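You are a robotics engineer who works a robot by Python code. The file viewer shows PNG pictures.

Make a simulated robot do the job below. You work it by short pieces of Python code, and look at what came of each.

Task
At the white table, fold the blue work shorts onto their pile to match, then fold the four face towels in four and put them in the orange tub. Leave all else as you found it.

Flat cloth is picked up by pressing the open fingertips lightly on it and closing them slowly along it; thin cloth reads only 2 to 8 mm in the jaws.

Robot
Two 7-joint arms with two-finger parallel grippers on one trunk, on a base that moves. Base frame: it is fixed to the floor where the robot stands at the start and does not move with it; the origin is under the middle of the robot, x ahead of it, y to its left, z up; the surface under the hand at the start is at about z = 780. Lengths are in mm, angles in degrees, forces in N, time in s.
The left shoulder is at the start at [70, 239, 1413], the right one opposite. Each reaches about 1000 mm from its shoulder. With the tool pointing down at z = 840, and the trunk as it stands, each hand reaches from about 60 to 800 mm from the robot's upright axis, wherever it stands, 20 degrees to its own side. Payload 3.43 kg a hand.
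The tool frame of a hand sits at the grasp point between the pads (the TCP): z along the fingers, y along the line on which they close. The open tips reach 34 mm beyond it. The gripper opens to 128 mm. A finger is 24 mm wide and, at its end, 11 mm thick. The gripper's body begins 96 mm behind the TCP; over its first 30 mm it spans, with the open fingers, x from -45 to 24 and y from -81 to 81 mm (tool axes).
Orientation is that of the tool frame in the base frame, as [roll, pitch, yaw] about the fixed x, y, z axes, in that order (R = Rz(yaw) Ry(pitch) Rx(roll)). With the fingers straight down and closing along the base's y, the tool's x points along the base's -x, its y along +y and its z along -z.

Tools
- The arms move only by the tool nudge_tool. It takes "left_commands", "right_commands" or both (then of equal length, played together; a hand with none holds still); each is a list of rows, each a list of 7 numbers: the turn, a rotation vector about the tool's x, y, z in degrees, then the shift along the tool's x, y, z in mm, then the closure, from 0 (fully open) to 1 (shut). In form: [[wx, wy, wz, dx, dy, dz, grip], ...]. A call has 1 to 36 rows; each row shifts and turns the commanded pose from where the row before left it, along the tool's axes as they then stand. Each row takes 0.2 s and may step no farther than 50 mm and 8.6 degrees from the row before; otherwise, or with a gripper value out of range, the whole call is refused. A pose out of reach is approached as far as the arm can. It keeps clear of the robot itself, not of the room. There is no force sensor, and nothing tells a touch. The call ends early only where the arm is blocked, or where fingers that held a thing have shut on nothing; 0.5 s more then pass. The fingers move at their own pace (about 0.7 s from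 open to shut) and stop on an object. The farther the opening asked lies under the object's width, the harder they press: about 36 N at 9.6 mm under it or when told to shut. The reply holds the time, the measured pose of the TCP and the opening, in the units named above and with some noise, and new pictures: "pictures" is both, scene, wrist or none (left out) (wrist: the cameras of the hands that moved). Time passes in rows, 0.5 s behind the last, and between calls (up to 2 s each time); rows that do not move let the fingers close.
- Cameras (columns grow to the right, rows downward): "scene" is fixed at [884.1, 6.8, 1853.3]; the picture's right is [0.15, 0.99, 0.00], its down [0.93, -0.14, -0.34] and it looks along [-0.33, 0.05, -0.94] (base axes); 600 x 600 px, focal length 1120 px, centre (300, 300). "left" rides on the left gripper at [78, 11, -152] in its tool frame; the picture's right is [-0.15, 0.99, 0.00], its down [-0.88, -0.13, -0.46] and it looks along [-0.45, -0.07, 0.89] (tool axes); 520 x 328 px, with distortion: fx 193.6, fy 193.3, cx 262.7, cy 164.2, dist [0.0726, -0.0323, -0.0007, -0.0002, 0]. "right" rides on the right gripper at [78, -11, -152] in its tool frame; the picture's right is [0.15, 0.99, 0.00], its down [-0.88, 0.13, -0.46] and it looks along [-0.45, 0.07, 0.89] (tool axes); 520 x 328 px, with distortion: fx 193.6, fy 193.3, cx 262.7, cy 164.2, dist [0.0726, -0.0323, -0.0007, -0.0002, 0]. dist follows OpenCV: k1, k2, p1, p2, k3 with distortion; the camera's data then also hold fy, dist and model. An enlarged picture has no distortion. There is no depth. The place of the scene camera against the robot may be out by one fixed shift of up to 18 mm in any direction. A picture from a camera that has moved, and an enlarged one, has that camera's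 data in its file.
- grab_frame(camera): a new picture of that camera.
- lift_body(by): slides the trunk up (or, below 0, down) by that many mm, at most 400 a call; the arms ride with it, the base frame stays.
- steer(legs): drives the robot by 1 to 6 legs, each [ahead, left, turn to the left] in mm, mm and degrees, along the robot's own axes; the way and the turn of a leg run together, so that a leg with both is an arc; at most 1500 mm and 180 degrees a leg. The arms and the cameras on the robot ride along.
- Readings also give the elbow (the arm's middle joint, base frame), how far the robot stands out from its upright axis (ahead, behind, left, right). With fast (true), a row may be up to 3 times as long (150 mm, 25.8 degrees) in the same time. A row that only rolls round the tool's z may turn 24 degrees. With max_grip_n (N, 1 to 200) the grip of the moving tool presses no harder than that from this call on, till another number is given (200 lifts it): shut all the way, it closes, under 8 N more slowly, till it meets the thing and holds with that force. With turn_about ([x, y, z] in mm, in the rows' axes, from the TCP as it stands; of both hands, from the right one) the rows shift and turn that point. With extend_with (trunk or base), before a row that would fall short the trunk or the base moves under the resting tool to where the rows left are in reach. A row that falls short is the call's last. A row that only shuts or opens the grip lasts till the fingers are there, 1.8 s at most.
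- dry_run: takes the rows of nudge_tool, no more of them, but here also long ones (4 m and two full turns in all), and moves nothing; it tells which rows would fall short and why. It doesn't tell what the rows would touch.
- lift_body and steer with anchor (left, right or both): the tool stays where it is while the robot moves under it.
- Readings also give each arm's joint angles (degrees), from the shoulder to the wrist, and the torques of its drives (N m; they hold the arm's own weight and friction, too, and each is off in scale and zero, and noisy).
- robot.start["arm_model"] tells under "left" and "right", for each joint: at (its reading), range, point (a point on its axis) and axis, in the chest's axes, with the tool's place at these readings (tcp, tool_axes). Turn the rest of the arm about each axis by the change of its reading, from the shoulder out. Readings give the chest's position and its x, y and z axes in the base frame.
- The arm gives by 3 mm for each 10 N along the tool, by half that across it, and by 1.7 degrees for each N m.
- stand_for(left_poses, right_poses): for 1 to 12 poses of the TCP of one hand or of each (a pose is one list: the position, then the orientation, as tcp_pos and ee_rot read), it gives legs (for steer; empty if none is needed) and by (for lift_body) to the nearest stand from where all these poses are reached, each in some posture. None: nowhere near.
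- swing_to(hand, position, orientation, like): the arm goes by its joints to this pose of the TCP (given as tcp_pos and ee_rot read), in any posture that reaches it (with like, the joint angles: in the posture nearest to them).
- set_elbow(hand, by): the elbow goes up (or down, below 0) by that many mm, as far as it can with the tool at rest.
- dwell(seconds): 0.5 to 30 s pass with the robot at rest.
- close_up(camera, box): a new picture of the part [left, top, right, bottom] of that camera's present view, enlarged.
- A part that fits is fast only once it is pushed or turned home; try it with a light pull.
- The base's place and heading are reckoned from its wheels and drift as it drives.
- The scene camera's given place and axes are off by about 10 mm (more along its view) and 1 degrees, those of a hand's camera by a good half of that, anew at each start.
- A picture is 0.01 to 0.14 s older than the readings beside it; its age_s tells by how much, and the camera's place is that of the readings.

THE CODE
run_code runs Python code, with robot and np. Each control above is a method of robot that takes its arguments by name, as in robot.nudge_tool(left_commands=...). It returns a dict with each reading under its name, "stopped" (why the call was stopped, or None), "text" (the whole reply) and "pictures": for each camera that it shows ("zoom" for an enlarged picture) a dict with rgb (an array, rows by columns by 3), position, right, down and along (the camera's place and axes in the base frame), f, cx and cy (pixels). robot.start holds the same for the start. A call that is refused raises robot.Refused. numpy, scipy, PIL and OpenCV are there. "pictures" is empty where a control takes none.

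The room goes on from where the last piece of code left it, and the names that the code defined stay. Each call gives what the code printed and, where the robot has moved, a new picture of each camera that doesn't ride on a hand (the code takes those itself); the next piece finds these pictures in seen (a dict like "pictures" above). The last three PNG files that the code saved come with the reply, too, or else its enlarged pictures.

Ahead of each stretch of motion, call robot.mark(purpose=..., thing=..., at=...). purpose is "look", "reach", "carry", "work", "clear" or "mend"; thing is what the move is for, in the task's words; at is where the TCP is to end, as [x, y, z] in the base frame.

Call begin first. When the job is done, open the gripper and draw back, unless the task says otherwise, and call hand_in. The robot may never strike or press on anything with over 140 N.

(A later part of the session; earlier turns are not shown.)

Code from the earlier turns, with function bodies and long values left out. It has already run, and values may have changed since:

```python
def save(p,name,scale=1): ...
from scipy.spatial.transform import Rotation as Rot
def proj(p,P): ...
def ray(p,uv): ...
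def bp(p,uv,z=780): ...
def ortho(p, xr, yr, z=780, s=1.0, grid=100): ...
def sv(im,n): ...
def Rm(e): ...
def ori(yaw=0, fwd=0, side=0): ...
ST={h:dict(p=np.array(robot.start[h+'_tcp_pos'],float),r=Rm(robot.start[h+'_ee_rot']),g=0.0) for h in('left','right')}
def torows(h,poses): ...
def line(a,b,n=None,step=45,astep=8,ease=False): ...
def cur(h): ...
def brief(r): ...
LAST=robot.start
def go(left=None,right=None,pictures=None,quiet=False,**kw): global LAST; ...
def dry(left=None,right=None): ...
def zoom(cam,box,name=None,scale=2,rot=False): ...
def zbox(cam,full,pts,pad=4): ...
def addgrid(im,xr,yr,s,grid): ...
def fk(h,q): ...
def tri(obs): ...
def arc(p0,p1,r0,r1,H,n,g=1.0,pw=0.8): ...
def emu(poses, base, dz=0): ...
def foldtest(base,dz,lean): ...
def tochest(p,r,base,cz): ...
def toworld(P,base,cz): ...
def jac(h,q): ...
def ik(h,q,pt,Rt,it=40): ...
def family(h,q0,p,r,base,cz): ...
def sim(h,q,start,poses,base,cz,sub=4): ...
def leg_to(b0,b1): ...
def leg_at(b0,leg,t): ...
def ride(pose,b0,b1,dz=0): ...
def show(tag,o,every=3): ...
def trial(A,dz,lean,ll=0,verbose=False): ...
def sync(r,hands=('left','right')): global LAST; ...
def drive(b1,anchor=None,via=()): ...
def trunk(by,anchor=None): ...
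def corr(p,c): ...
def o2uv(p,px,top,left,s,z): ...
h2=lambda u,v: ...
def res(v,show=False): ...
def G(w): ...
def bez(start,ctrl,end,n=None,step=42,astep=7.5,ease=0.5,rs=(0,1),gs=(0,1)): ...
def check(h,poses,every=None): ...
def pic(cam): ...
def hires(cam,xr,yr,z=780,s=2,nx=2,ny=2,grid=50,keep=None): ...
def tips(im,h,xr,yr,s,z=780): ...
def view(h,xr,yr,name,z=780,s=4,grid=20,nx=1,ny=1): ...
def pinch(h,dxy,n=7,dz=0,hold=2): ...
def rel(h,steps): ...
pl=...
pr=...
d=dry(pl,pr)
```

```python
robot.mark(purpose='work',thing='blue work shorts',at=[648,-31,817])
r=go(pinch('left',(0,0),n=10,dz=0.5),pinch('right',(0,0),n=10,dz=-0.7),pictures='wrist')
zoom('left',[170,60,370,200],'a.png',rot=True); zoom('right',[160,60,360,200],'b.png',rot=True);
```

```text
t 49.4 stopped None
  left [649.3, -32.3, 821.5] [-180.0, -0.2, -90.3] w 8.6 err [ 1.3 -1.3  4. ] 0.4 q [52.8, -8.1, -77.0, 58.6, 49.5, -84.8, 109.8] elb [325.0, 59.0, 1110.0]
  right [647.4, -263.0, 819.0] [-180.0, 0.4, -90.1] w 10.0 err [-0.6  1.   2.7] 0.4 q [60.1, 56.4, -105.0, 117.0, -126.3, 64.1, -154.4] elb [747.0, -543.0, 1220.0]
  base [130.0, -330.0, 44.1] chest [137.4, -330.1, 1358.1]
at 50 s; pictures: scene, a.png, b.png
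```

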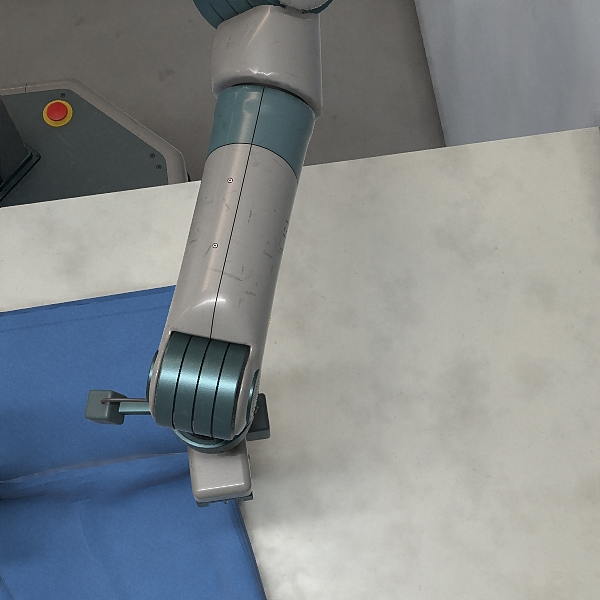

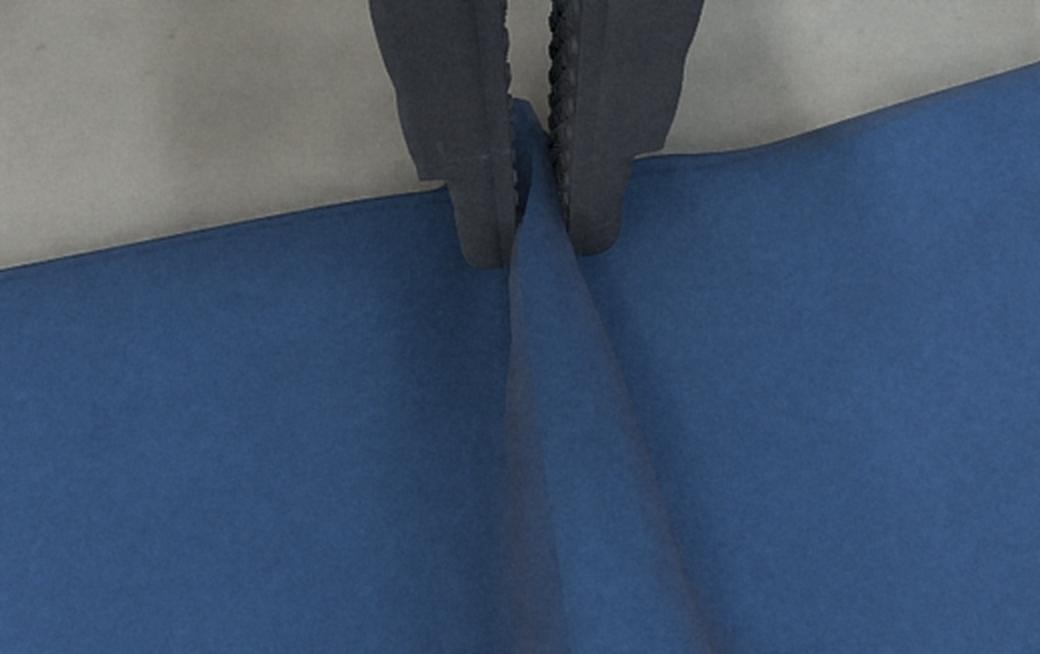

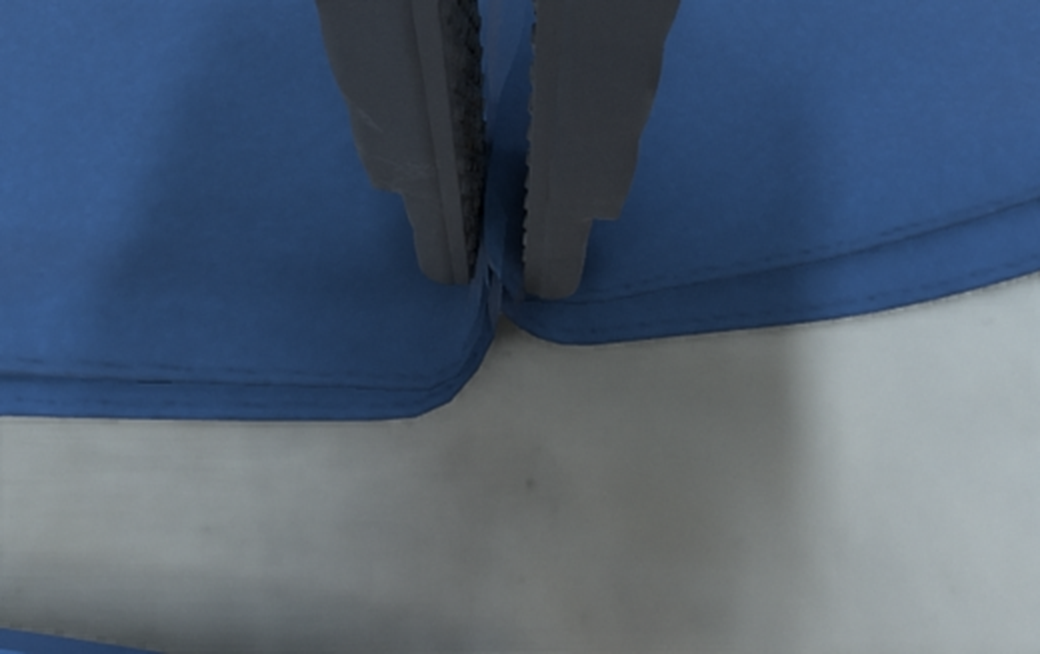

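```python
def tipto(tip,R): return np.array(tip,float)-R.apply([0,0,34])
def pair(mid,ang,ztip,lean=0,half=117):
    # ang: direction of the line from the right hand to the left hand
    u=np.array([np.cos(np.radians(ang)),np.sin(np.radians(ang)),0]); m=np.array([mid[0],mid[1],ztip]); R=ori(ang,0,-lean)
    return (tipto(m+half*u,R),R,1.0),(tipto(m-half*u,R),R,1.0)
def plan_turn(Cst,mid0,verbose=True):
    b=LAST['robot x, y, heading']; cz=LAST['chest position'][2]
    sL,sR=pair(mid0,2,1065)
    tL,tR=ride(sL,Cst,b),ride(sR,Cst,b); print('lift to',tL[0].round(),tR[0].round())
    pl=bez(cur('left'),[[648,-31,1000]],tL,n=14,rs=(0.4,1)); pr=bez(cur('right'),[[648,-264,1000]],tR,n=14,rs=(0.4,1))
    oL=check('left',pl); oR=check('right',pr)
    leg=leg_to(b,Cst)
    print([ride(tL,b,leg_at(b,leg,t))[0][:2].round().tolist() for t in np.linspace(0,1,7)])
    lay=[pair((523+ (y+500)*-0.035,y),2,z,l) for y,z,l in[(-630,1040,5),(-570,985,12),(-510,930,22),(-450,875,32),(-405,840,40),(-382,826,42)]]
    show('L',sim('left',oL[-1][0],sL,[x[0] for x in lay],Cst,cz),2); show('R',sim('right',oR[-1][0],sR,[x[1] for x in lay],Cst,cz),2)
    return pl,pr,lay
for Cst in[(60,-150,-30),(60,-230,-25),(40,-250,-15)]:
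    print(Cst); plan_turn(Cst,(528,-645))
```

```text
(60, -150, -30)
lift to [ 762.   98. 1099.] [ 706. -129. 1099.]
left rows 14 maxerr 7 elbow min [ 323.   30. 1115.] max [ 418.   94. 1352.] qend [  90.  -21. -103.   19.  103.  -85.   71.]
right rows 14 maxerr 0 elbow min [ 744. -557. 1227.] max [ 775. -463. 1347.] qend [  88.   50.  -91.  113.  -92.   88. -148.]
[[762.0, 98.0], [812.0, -26.0], [834.0, -158.0], [827.0, -291.0], [792.0, -420.0], [731.0, -538.0], [645.0, -641.0]]
L 0 e 0 q [  90  -10 -103   40  101  -77   81] elb [ 545 -278 1352]
L 2 e 0 q [  84   19 -110   86   80  -47  104] elb [ 650  -90 1308]
L 4 e 0 q [  68   38 -109   98   48  -24  115] elb [ 642   67 1216]
L 5 e 0 q [  65   41 -107   98   45  -20  114] elb [ 633   93 1203]
R 0 e 0 q [  86   47  -93  117  -99   89 -141] elb [ 129 -800 1337]
R 2 e 0 q [  76   24 -105  122 -120  100 -110] elb [ 265 -712 1255]
R 4 e 0 q [  64   -1 -117  104 -127  114  -96] elb [ 344 -549 1157]
R 5 e 0 q [  61   -5 -118  100 -128  115  -95] elb [ 348 -518 1142]
(60, -230, -25)
lift to [ 723.   70. 1099.] [ 647. -152. 1099.]
left rows 14 maxerr 0 elbow min [ 323.   58. 1114.] max [ 385.  105. 1290.] qend [  79.  -11.  -67.   47.   64. -100.   81.]
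right rows 14 maxerr 0 elbow min [ 744. -557. 1227.] max [ 774. -467. 1343.] qend [  87.   50.  -90.  124.  -93.   89. -133.]
[[723.0, 70.0], [771.0, -47.0], [795.0, -171.0], [794.0, -298.0], [768.0, -421.0], [718.0, -537.0], [645.0, -641.0]]
L 0 e 0 q [ 74  -5 -66  59  63 -97  85] elb [ 568 -274 1253]
L 2 e 0 q [ 54  21 -64  94  57 -80  88] elb [ 584  -72 1128]
L 4 e 0 q [ 34  39 -59 101  59 -50  73] elb [ 518   94 1077]
L 5 e 0 q [ 31  42 -58 101  62 -45  69] elb [ 507  117 1078]
R 0 e 0 q [  85   46  -93  127  -99   91 -126] elb [ 191 -869 1332]
R 2 e 0 q [  75   18 -106  124 -116  104  -97] elb [ 340 -738 1242]
R 4 e 0 q [  62   -7 -117  101 -121  115  -88] elb [ 389 -555 1152]
R 5 e 0 q [  60  -12 -119   95 -120  115  -87] elb [ 389 -521 1142]
(40, -250, -15)
lift to [ 776.  -12. 1099.] [ 663. -217. 1099.]
left rows 14 maxerr 23 elbow min [ 323.   15. 1114.] max [ 423.   80. 1356.] qend [  91.  -23. -103.   31.  102.  -84.   72.]
right rows 14 maxerr 0 elbow min [ 743. -566. 1226.] max [ 766. -541. 1344.] qend [  86.   60.  -90.  130.  -93.   89. -127.]
[[776.0, -12.0], [801.0, -121.0], [807.0, -233.0], [793.0, -344.0], [761.0, -451.0], [711.0, -551.0], [645.0, -641.0]]
L 0 e 0 q [ 85 -16 -91  43  88 -82  76] elb [ 515 -287 1327]
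L 2 e 0 q [ 73  14 -93  83  76 -60  88] elb [ 578  -74 1237]
L 4 e 0 q [ 58  33 -91  91  74 -34  73] elb [ 531   78 1160]
L 5 e 0 q [ 56  36 -91  91  77 -30  67] elb [ 520   99 1154]
R 0 e 0 q [  85   55  -93  132 -100   91 -120] elb [ 218 -890 1332]
R 2 e 0 q [  74   25 -105  127 -115  104  -91] elb [ 375 -744 1238]
R 4 e 0 q [  63   -2 -115  102 -117  114  -82] elb [ 417 -554 1154]
R 5 e 0 q [  61   -6 -117   96 -117  115  -82] elb [ 414 -521 1142]
at 50 s; pictures: none, as the robot has not moved
```

```python
Cst=(55,-215,-27); b=LAST['robot x, y, heading']; cz=LAST['chest position'][2]
sL,sR=pair((510,-470),4,1065)
tL,tR=ride(sL,Cst,b),ride(sR,Cst,b); print('lift to',tL[0].round(),tR[0].round(),tL[1].as_euler('xyz',degrees=True))
pl=bez(cur('left'),[[648,-31,960],[630,10,1090]],tL,n=16,rs=(0.4,1)); pr=bez(cur('right'),[[648,-264,960],[620,-224,1090]],tR,n=16,rs=(0.4,1))
print([round(np.linalg.norm(a[0]-c[0])) for a,c in zip(pl,pr)])
oL=check('left',pl); oR=check('right',pr); dry(pl,pr)
leg=leg_to(b,Cst); print([ride(tL,b,leg_at(b,leg,t))[0][:2].round().tolist() for t in np.linspace(0,1,7)])
lay=[pair((523+ (y+500)*-0.035,y),2,z,l) for y,z,l in[(-560,1065,0),(-640,1062,0),(-630,1040,5),(-570,985,12),(-510,930,20),(-450,875,28),(-405,840,34),(-382,826,36)]]
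show('L',sim('left',oL[-1][0],sL,[x[0] for x in lay],Cst,cz),1); show('R',sim('right',oR[-1][0],sR,[x[1] for x in lay],Cst,cz),1)
```

```text
lift to [ 549.  131. 1099.] [ 489.  -95. 1099.] [-180.     0.  -104.9]
[233, 233, 233, 232, 232, 231, 229, 227, 226, 225, 225, 226, 228, 230, 232, 234]
left rows 16 maxerr 0 elbow min [ 241.   58. 1114.] max [ 324.  228. 1226.] qend [  69.   15.  -63.   92.   69. -111.   99.]
right rows 16 maxerr 0 elbow min [ 744. -558. 1228.] max [ 773. -310. 1331.] qend [  86.   29.  -90.  132.  -94.   91. -108.]
every row is in reach
[[549.0, 131.0], [613.0, 46.0], [658.0, -50.0], [683.0, -153.0], [686.0, -259.0], [667.0, -364.0], [627.0, -462.0]]
L 0 e 0 q [  74    3  -65   70   66 -106   89] elb [ 593 -228 1255]
L 1 e 0 q [ 79 -10 -67  46  64 -99  80] elb [ 543 -312 1291]
L 2 e 0 q [ 74  -4 -66  57  63 -96  84] elb [ 565 -274 1257]
L 3 e 0 q [ 65   9 -65  78  61 -91  89] elb [ 591 -178 1189]
L 4 e 0 q [ 55  21 -64  92  58 -81  89] elb [ 588  -80 1135]
L 5 e 0 q [ 45  31 -62  99  55 -68  85] elb [ 563   14 1098]
L 6 e 0 q [ 37  38 -60 101  56 -57  79] elb [ 537   77 1085]
L 7 e 0 q [ 34  41 -59 101  58 -52  76] elb [ 526  104 1084]
R 0 e 0 q [  86   39  -90  127  -93   90 -122] elb [ 208 -838 1336]
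R 1 e 0 q [  86   48  -90  121  -93   89 -136] elb [ 151 -863 1338]
R 2 e 0 q [  85   44  -92  123  -99   91 -130] elb [ 174 -854 1329]
R 3 e 0 q [  80   33  -98  126 -109   95 -115] elb [ 244 -811 1292]
R 4 e 0 q [  75   19 -104  123 -117  101 -102] elb [ 310 -740 1243]
R 5 e 0 q [  68    6 -111  114 -121  107  -95] elb [ 353 -651 1191]
R 6 e 0 q [  63   -4 -115  104 -123  111  -92] elb [ 367 -580 1158]
R 7 e 0 q [  61   -8 -116   99 -123  112  -91] elb [ 369 -547 1145]
at 50 s; pictures: scene
```

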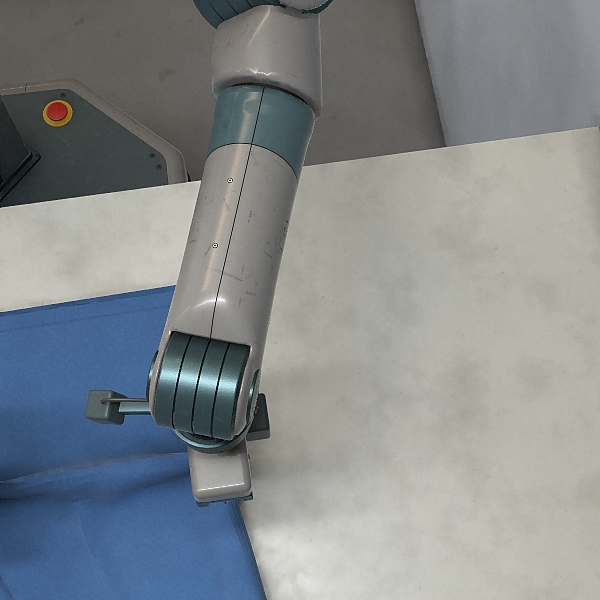

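```python
def pairpath(m0,a0,ctrl,m1,a1,n,rs=(0,1),half=116.5,l0=0,l1=0,ease=0.5):
    Q=bez((np.array(m0,float),Rot.identity(),0),ctrl,(np.array(m1,float),Rot.identity(),1),n=n,gs=rs,ease=ease)
    P=[pair(p[:2],a0+(a1-a0)*u,p[2],l0+(l1-l0)*u,half) for p,_,u in Q]
    return [x[0] for x in P],[x[1] for x in P]
m=ride((np.array([482,-462,1065.]),ori(),1),Cst,b)[0]; a1=3+b[2]-Cst[2]; print(m,a1)
pl,pr=pairpath([648,-147.5,783],90,[[648,-147.5,960],[630,-110,1060]],m,a1,17,rs=(0.4,1))
check('left',pl); check('right',pr); d=dry(pl,pr)
robot.mark(purpose='carry',thing='blue work shorts',at=[636,-382,855])
if 'every row' in d['text']:
    r=go(pl,pr,pictures='wrist'); save(r['pictures']['left'],'a.png',2); save(r['pictures']['right'],'b.png',2)
```

```text
[ 501.9958212    -6.02915408 1065.        ] 74.1
left rows 17 maxerr 0 elbow min [ 238.   58. 1114.] max [ 325.  226. 1217.] qend [  68.   15.  -63.   97.   70. -112.  103.]
right rows 17 maxerr 0 elbow min [ 744. -561. 1227.] max [ 774. -308. 1331.] qend [  86.   28.  -90.  136.  -94.   91. -102.]
every row is in reach
t 53.6 stopped None
  left [533.2, 106.2, 1098.8] [-179.8, 0.0, -105.7] w 7.6 err [-0.7  0.2 -0.2] 0.3 q [78.7, 19.7, -77.5, 98.4, 80.3, -99.7, 107.0] elb [231.0, 255.0, 1285.0]
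  right [469.5, -117.2, 1098.5] [179.7, -0.1, -105.8] w 8.9 err [-0.6  0.9 -0.5] 0.3 q [85.9, 27.6, -90.0, 136.6, -93.9, 91.2, -101.2] elb [751.0, -303.0, 1331.0]
  base [130.0, -330.0, 44.1] chest [138.3, -327.1, 1358.9]
at 54 s; pictures: scene, a.png, b.png
```

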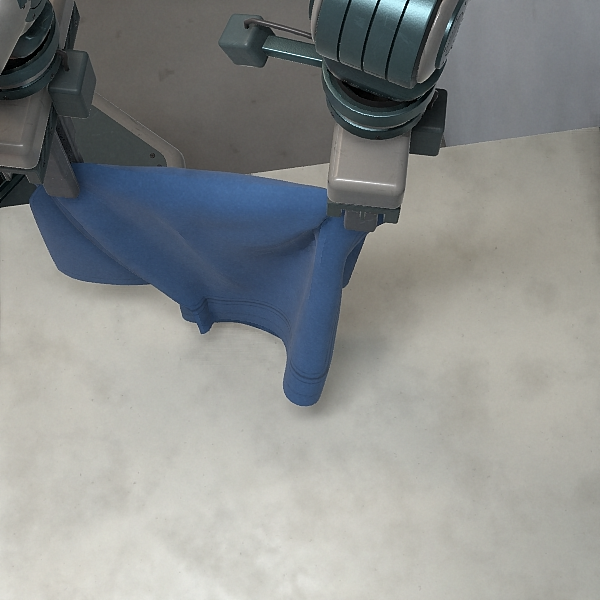

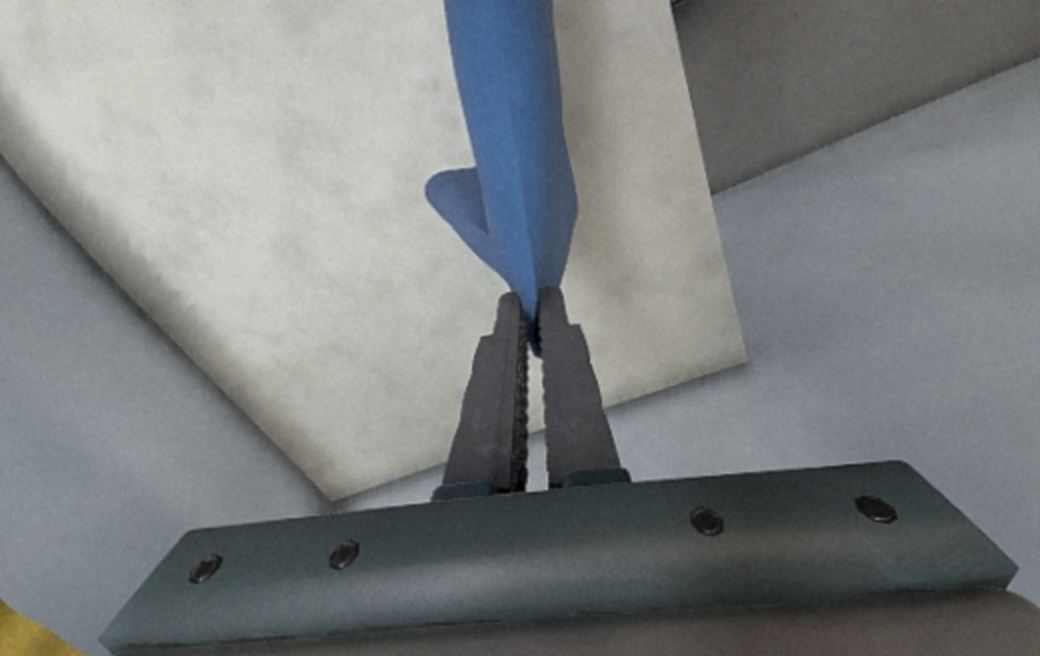

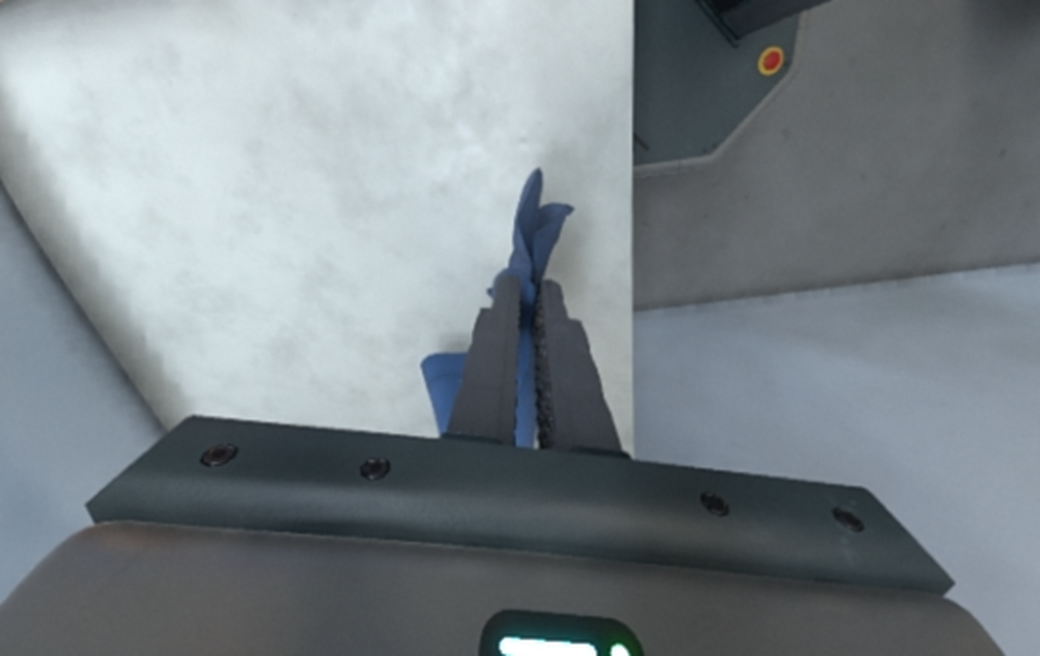

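```python
zoom('scene',[0,130,440,450],'a.png',scale=1.6)
r=drive(Cst)
save(robot.grab_frame(camera='left')['pictures']['left'],'b.png',2); save(robot.grab_frame(camera='right')['pictures']['right'],'c.png',2)
```

```text
t 59.1 stopped None
  left [599.7, -453.4, 1099.0] [-180.0, 0.0, -177.0] w 7.0 err [0. 0. 0.] 0.0 q [78.7, 19.6, -77.6, 98.3, 80.3, -99.8, 107.0] elb [644.0, -120.0, 1285.0]
  right [367.5, -464.5, 1098.4] [-179.9, 0.0, -177.0] w 7.3 err [0. 0. 0.] 0.0 q [86.0, 27.4, -90.1, 136.7, -94.1, 91.5, -101.0] elb [284.0, -789.0, 1331.0]
  base [61.0, -216.5, -27.5] chest [62.6, -217.8, 1358.9]
at 60 s; pictures: scene, a.png, b.png, c.png
```

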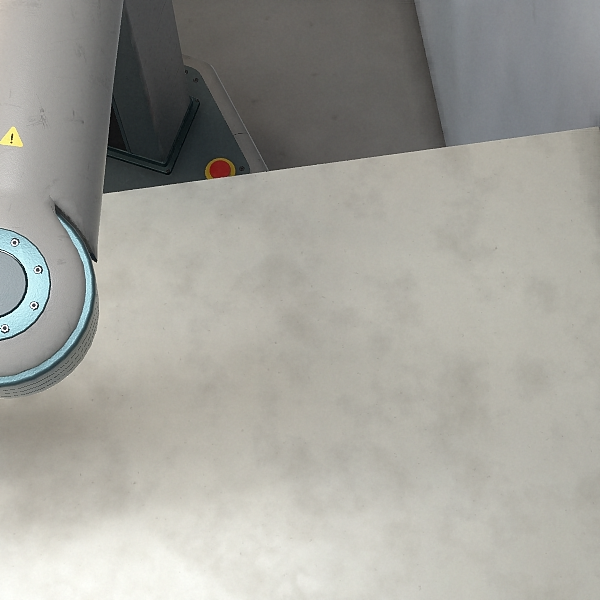

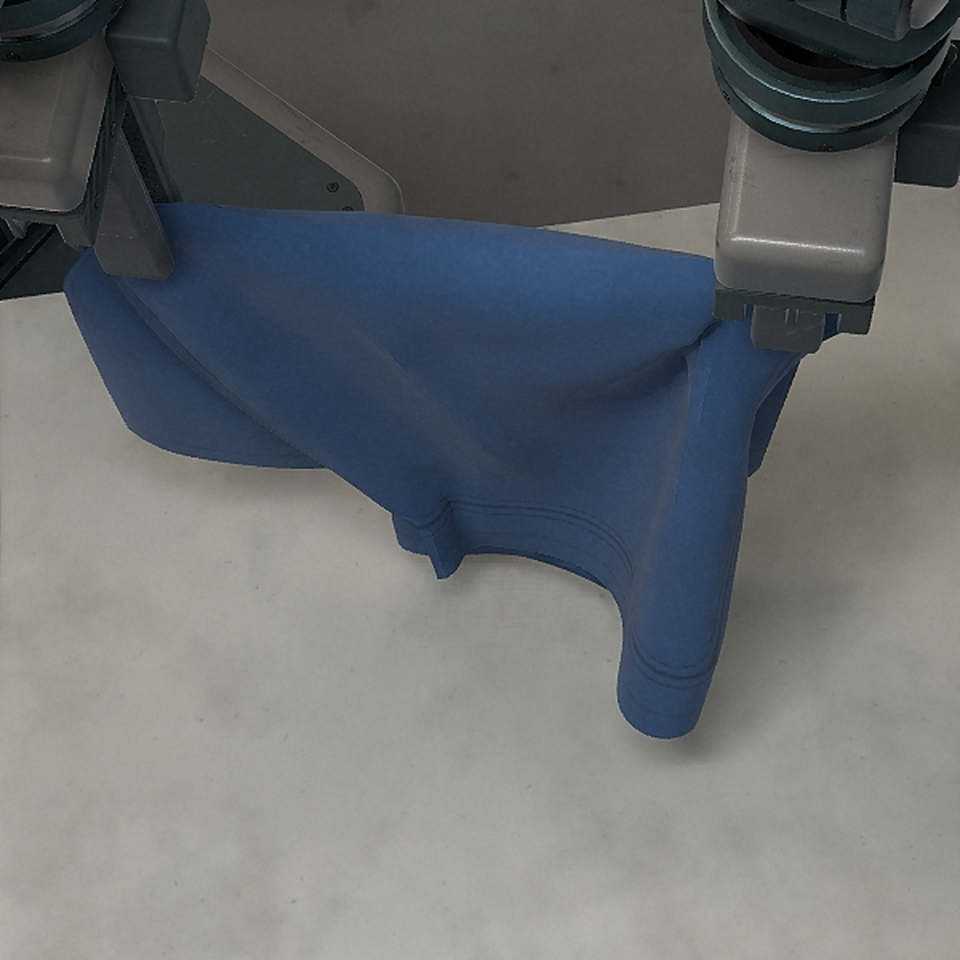

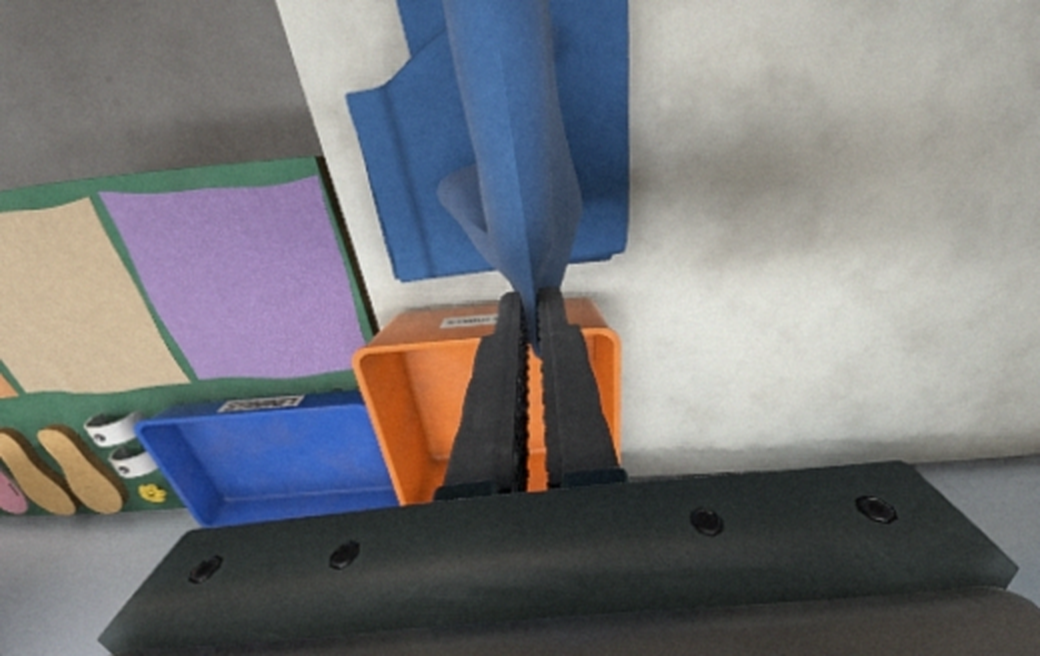

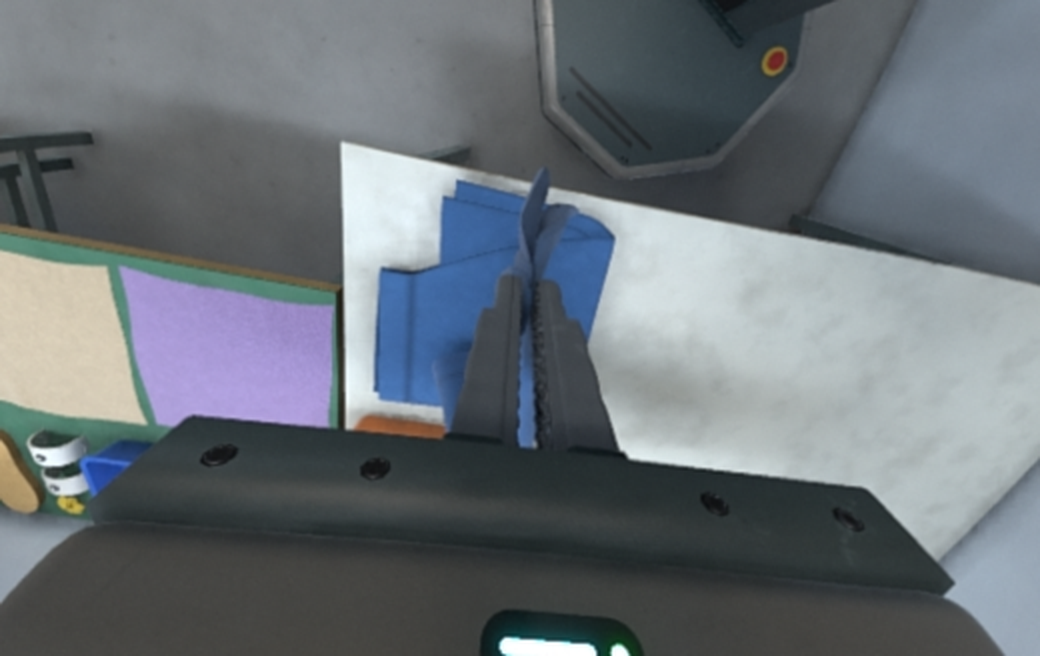

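```python
view('left',(400,760),(-700,-280),'a.png',z=803,s=2,grid=50,ny=2)
view('right',(300,700),(-700,-280),'b.png',z=803,s=2,grid=50,ny=2)
zoom('left',[0,70,190,200],'c.png',rot=True);
```

```text
at 61 s; pictures: a.png, b.png, c.png
```

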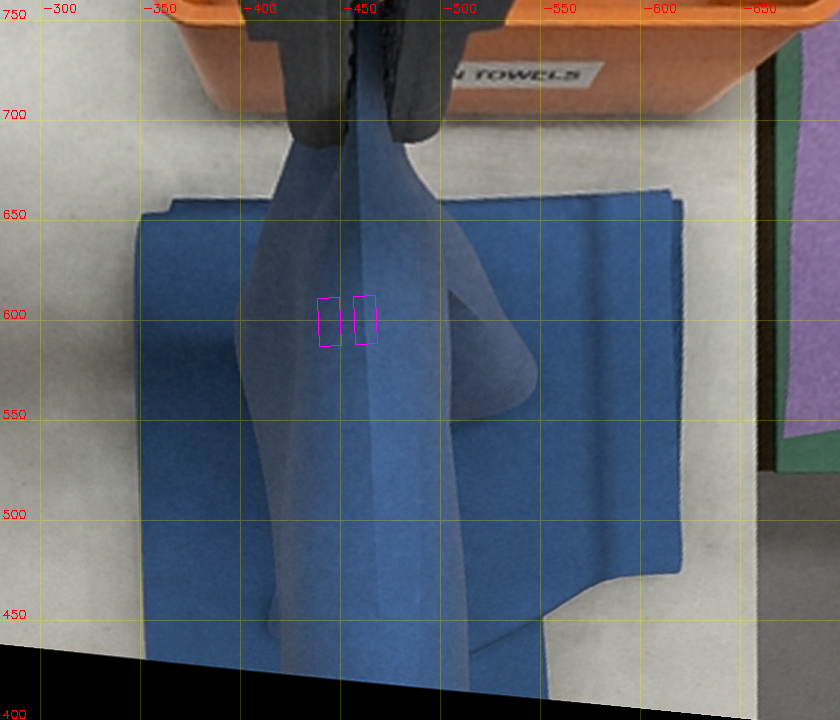

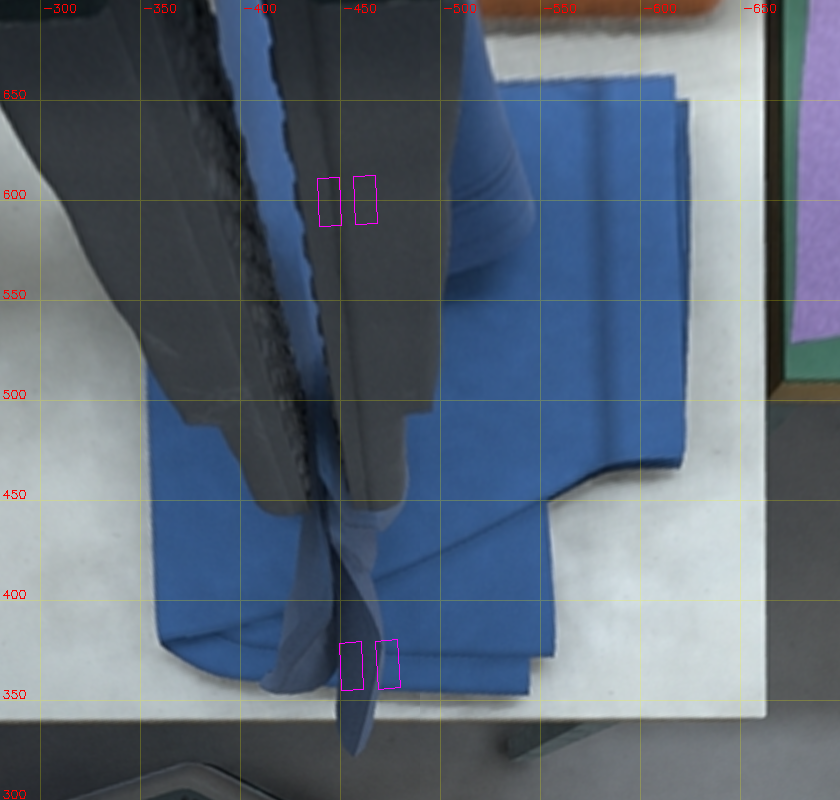

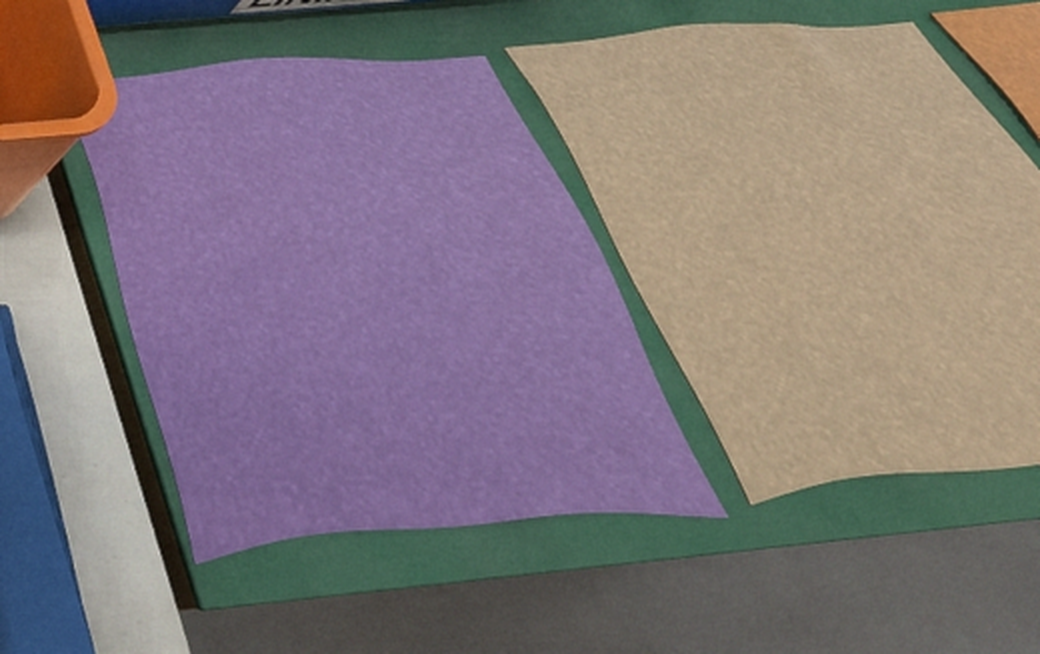

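```python
def spline(keys,n,ease=0.4):
    # keys: rows of numbers, the first three a position; smooth curve through them, even steps
    from scipy.interpolate import PchipInterpolator
    K=np.array(keys,float); s=np.r_[0,np.cumsum(np.maximum(np.linalg.norm(np.diff(K[:,:3],axis=0),axis=1),1e-3))]; f=PchipInterpolator(s,K)
    u=np.arange(1,n+1)/n; u=(1-ease)*u+ease*u*u*(3-2*u); return f(u*s[-1])
mid=(ST['left']['p']+ST['right']['p'])/2
k1=spline([[mid[0],mid[1],1065,3,0],[518,-560,1067,2,0],[529,-628,1058,2,0]],7,ease=0.8)
k2=spline([[529,-628,1058,2,0],[529,-619,1036,2,4],[527,-565,980,2,12],[525,-508,925,2,20],[523,-450,873,2,28],[521.5,-408,840,2,34],[520.5,-381,826,2,36]],16)
P=[pair(k[:2],k[3],k[2],k[4],116.5) for k in list(k1)+list(k2)]
pl=[x[0] for x in P]; pr=[x[1] for x in P]
check('left',pl); check('right',pr); d=dry(pl,pr)
if 'every row' in d['text']:
    r=go(pl,pr,pictures='wrist'); save(r['pictures']['left'],'a.png',2); save(r['pictures']['right'],'b.png',2)
```

```text
left rows 23 maxerr 0 elbow min [ 572. -290. 1137.] max [ 644.  104. 1310.] qend [ 46.  45. -78. 102.  58. -41.  86.]
right rows 23 maxerr 0 elbow min [ 162. -862. 1144.] max [ 372. -547. 1338.] qend [  61.   -8. -116.   99. -123.  112.  -91.]
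every row is in reach
t 65.9 stopped None
  left [637.2, -356.1, 854.3] [-143.6, 0.1, -177.9] w 6.8 err [1.  0.9 0.8] 0.4 q [45.6, 44.7, -77.1, 101.7, 58.3, -41.4, 85.0] elb [570.0, 105.0, 1136.0]
  right [404.7, -364.1, 853.7] [-143.9, -0.2, -178.2] w 7.0 err [1.3 1.  0.2] 0.3 q [68.2, -11.7, -123.3, 99.2, -115.4, 103.4, -86.4] elb [398.0, -532.0, 1189.0]
  base [61.0, -216.6, -27.5] chest [63.1, -214.3, 1359.2]
at 66 s; pictures: scene, a.png, b.png
```

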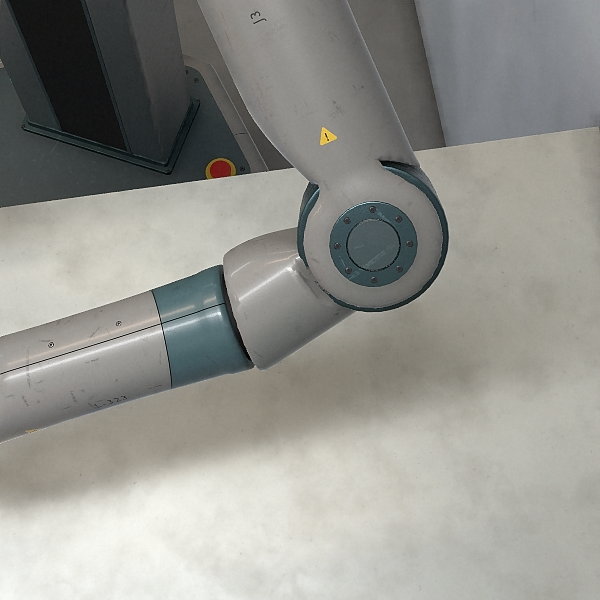

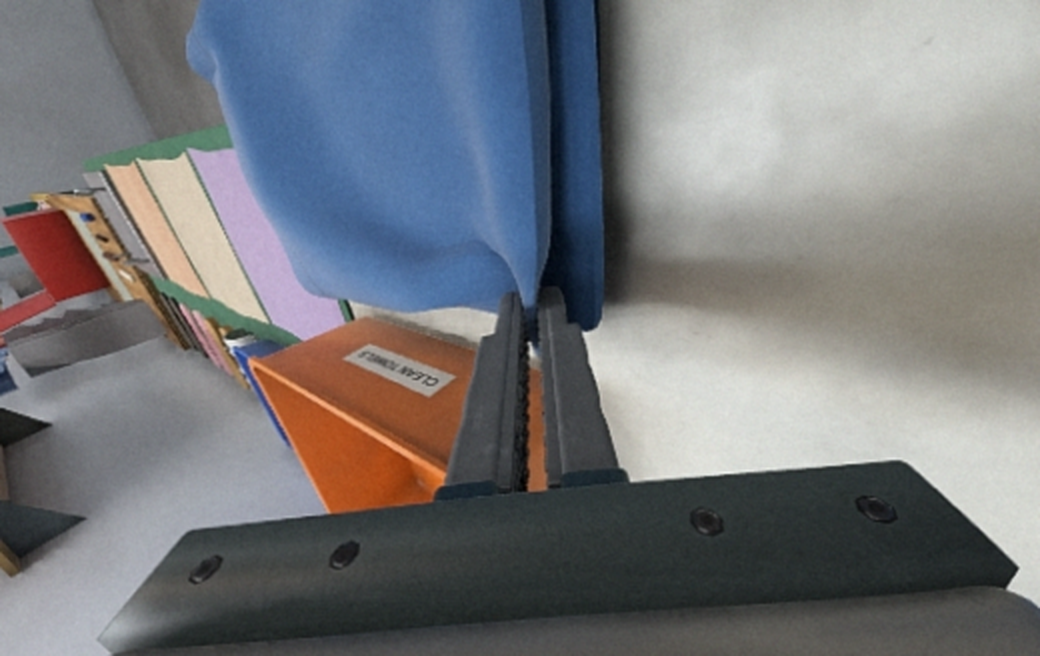

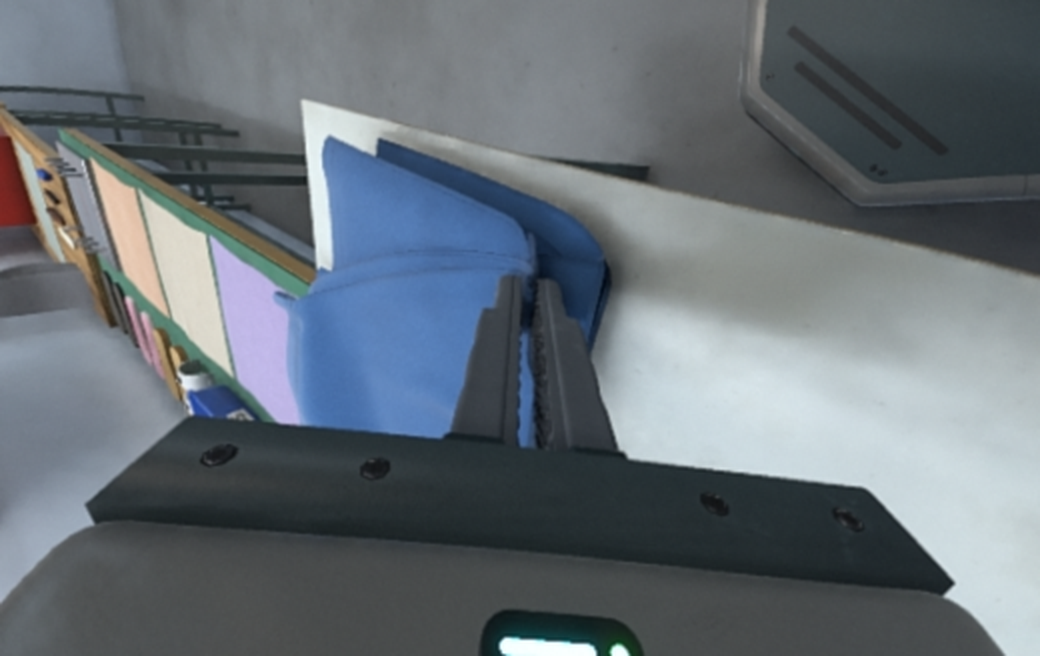

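```python
a=hires('left',(330,720),(-720,-280),z=814,s=1.6,grid=50,nx=1,ny=2); bb=hires('right',(330,720),(-720,-280),z=814,s=1.6,grid=50,nx=1,ny=2)
for im in(a,bb):
    for k in('left','right'): tips(im,k,(330,720),(-720,-280),1.6)
sv(np.hstack([a,bb]),'a.png')
zoom('left',[0,50,130,200],'b.png',rot=True); zoom('right',[0,30,140,190],'c.png',rot=True);
```

```text
at 66 s; pictures: a.png, b.png, c.png
```

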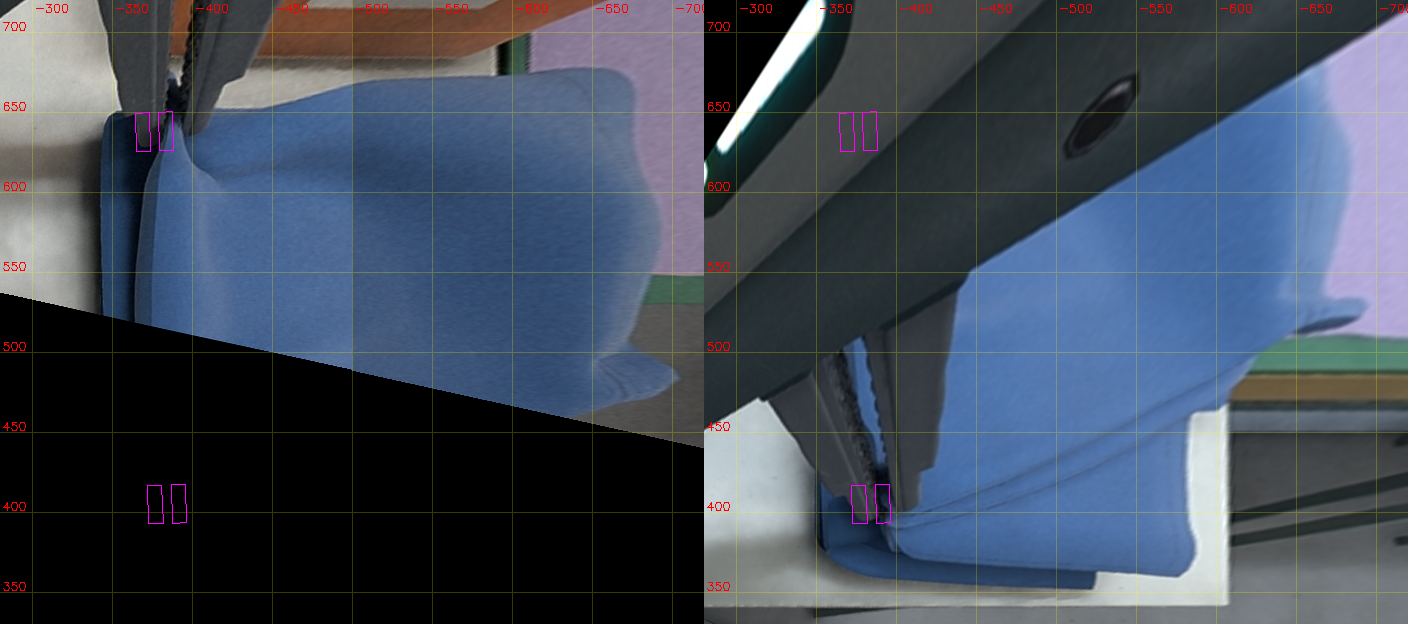

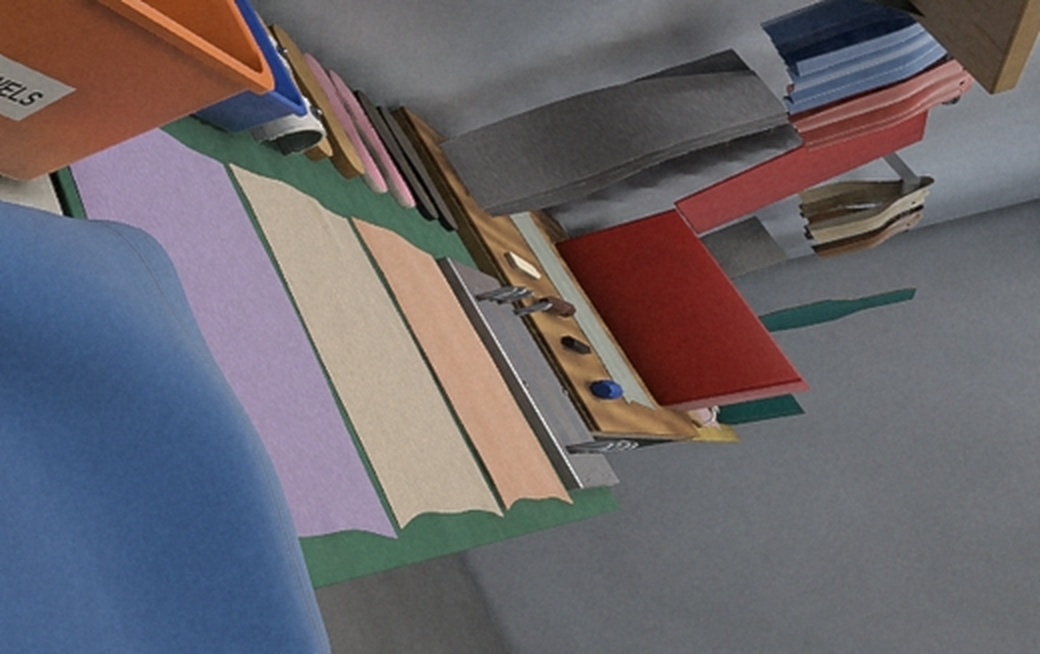

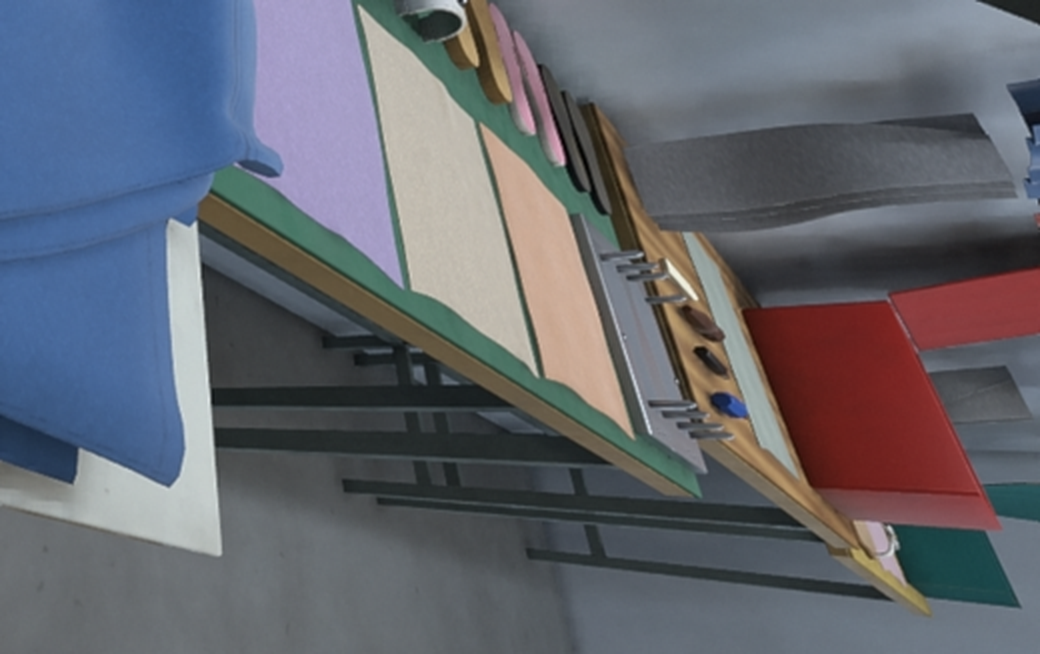

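```python
def relaxial(h,drag,steps):
    p,R,g=cur(h); p=p+np.array(drag,float); ax=R.apply([0,0,1])
    out=[(cur(h)[0]+np.array(drag)*0.5,R,g),(p,R,g)]
    for back,up,w in steps: out.append((p-ax*back+[0,0,up],R,G(w)))
    return out
stp=[(0.6,0,20),(1.5,0,36),(5,0,38),(18,0,38),(40,0,38),(70,8,38),(100,25,38),(120,50,38)]
pl=relaxial('left',(-0.5,14,-2),stp); pr=relaxial('right',(-0.5,14,-2),stp)
d=dry(pl,pr)
robot.mark(purpose='clear',thing='blue work shorts',at=pl[-1][0].tolist())
r=go(pl,pr,pictures='wrist'); save(r['pictures']['left'],'a.png',2); save(r['pictures']['right'],'b.png',2)
```

```text
every row is in reach
t 69.5 stopped None
  left [633.3, -272.2, 997.9] [-143.8, -0.1, -177.8] w 38.9 err [ 0.   0.3 -0.7] 0.3 q [54.0, 61.2, -73.3, 121.2, 69.4, -49.5, 87.1] elb [568.0, 198.0, 1229.0]
  right [400.5, -280.0, 997.5] [-143.8, 0.0, -178.1] w 39.2 err [ 0.1  0.6 -1.1] 0.2 q [83.0, -23.2, -113.3, 104.7, -94.7, 107.5, -78.0] elb [436.0, -458.0, 1300.0]
  base [61.0, -216.6, -27.4] chest [63.7, -213.8, 1358.8]
at 70 s; pictures: scene, a.png, b.png
```

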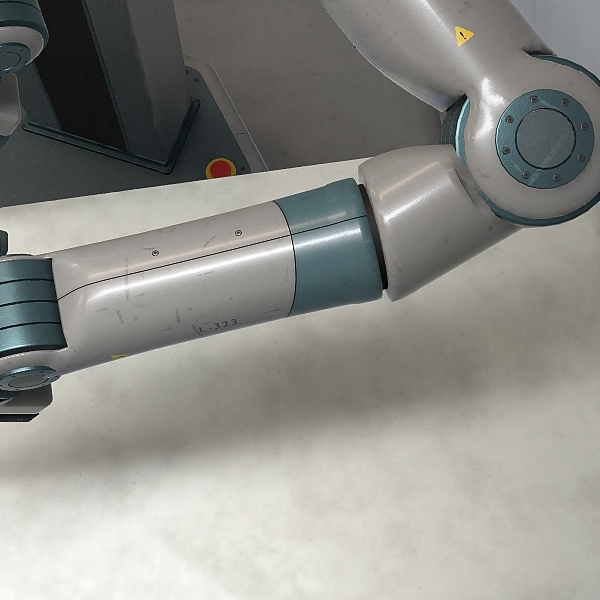

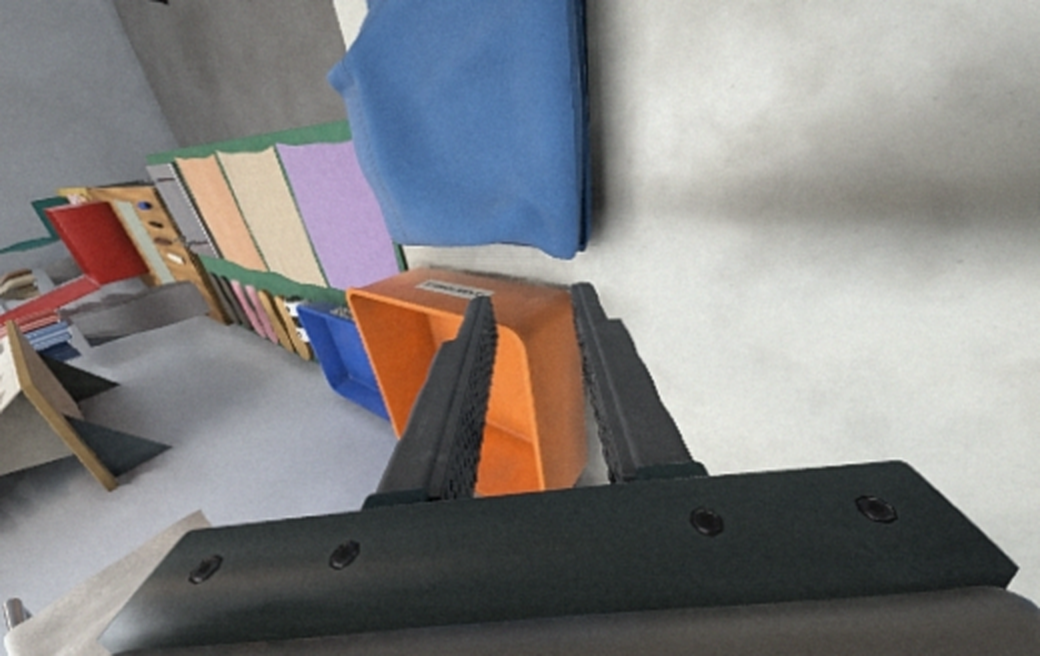

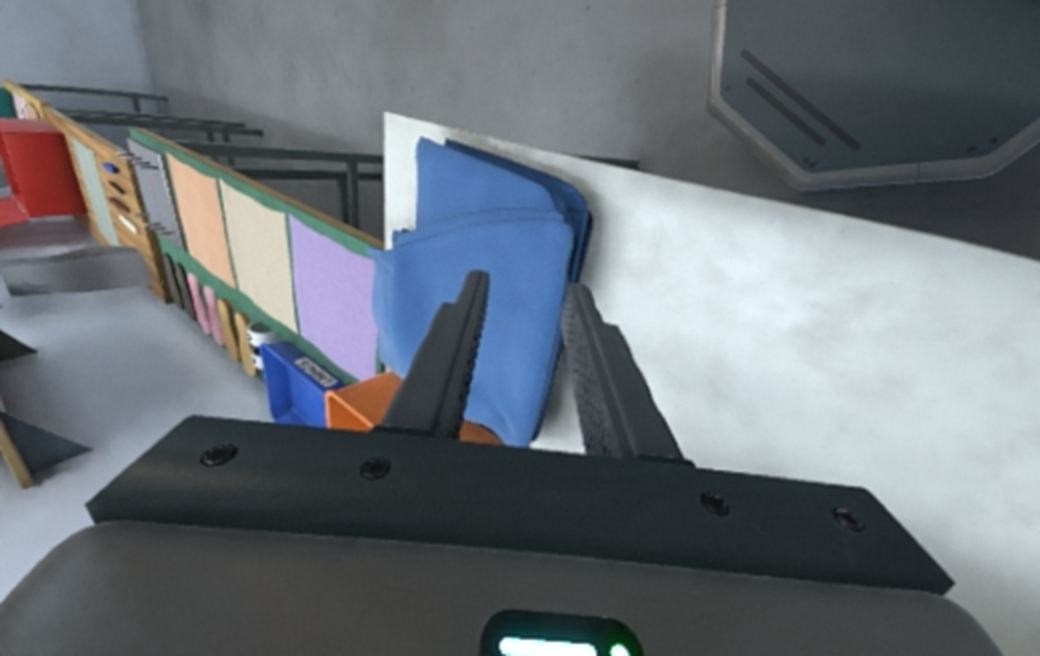

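```python
a=hires('left',(330,720),(-720,-280),z=818,s=1.6,grid=50,nx=1,ny=2); bb=hires('right',(330,720),(-720,-280),z=818,s=1.6,grid=50,nx=1,ny=2)
sv(np.hstack([a,bb]),'a.png')
zoom('left',[150,0,320,140],'b.png',rot=True); zoom('right',[170,55,310,225],'c.png',rot=True);
L3=pic('left'); R3=pic('right')
```

```text
at 70 s; pictures: a.png, b.png, c.png
```

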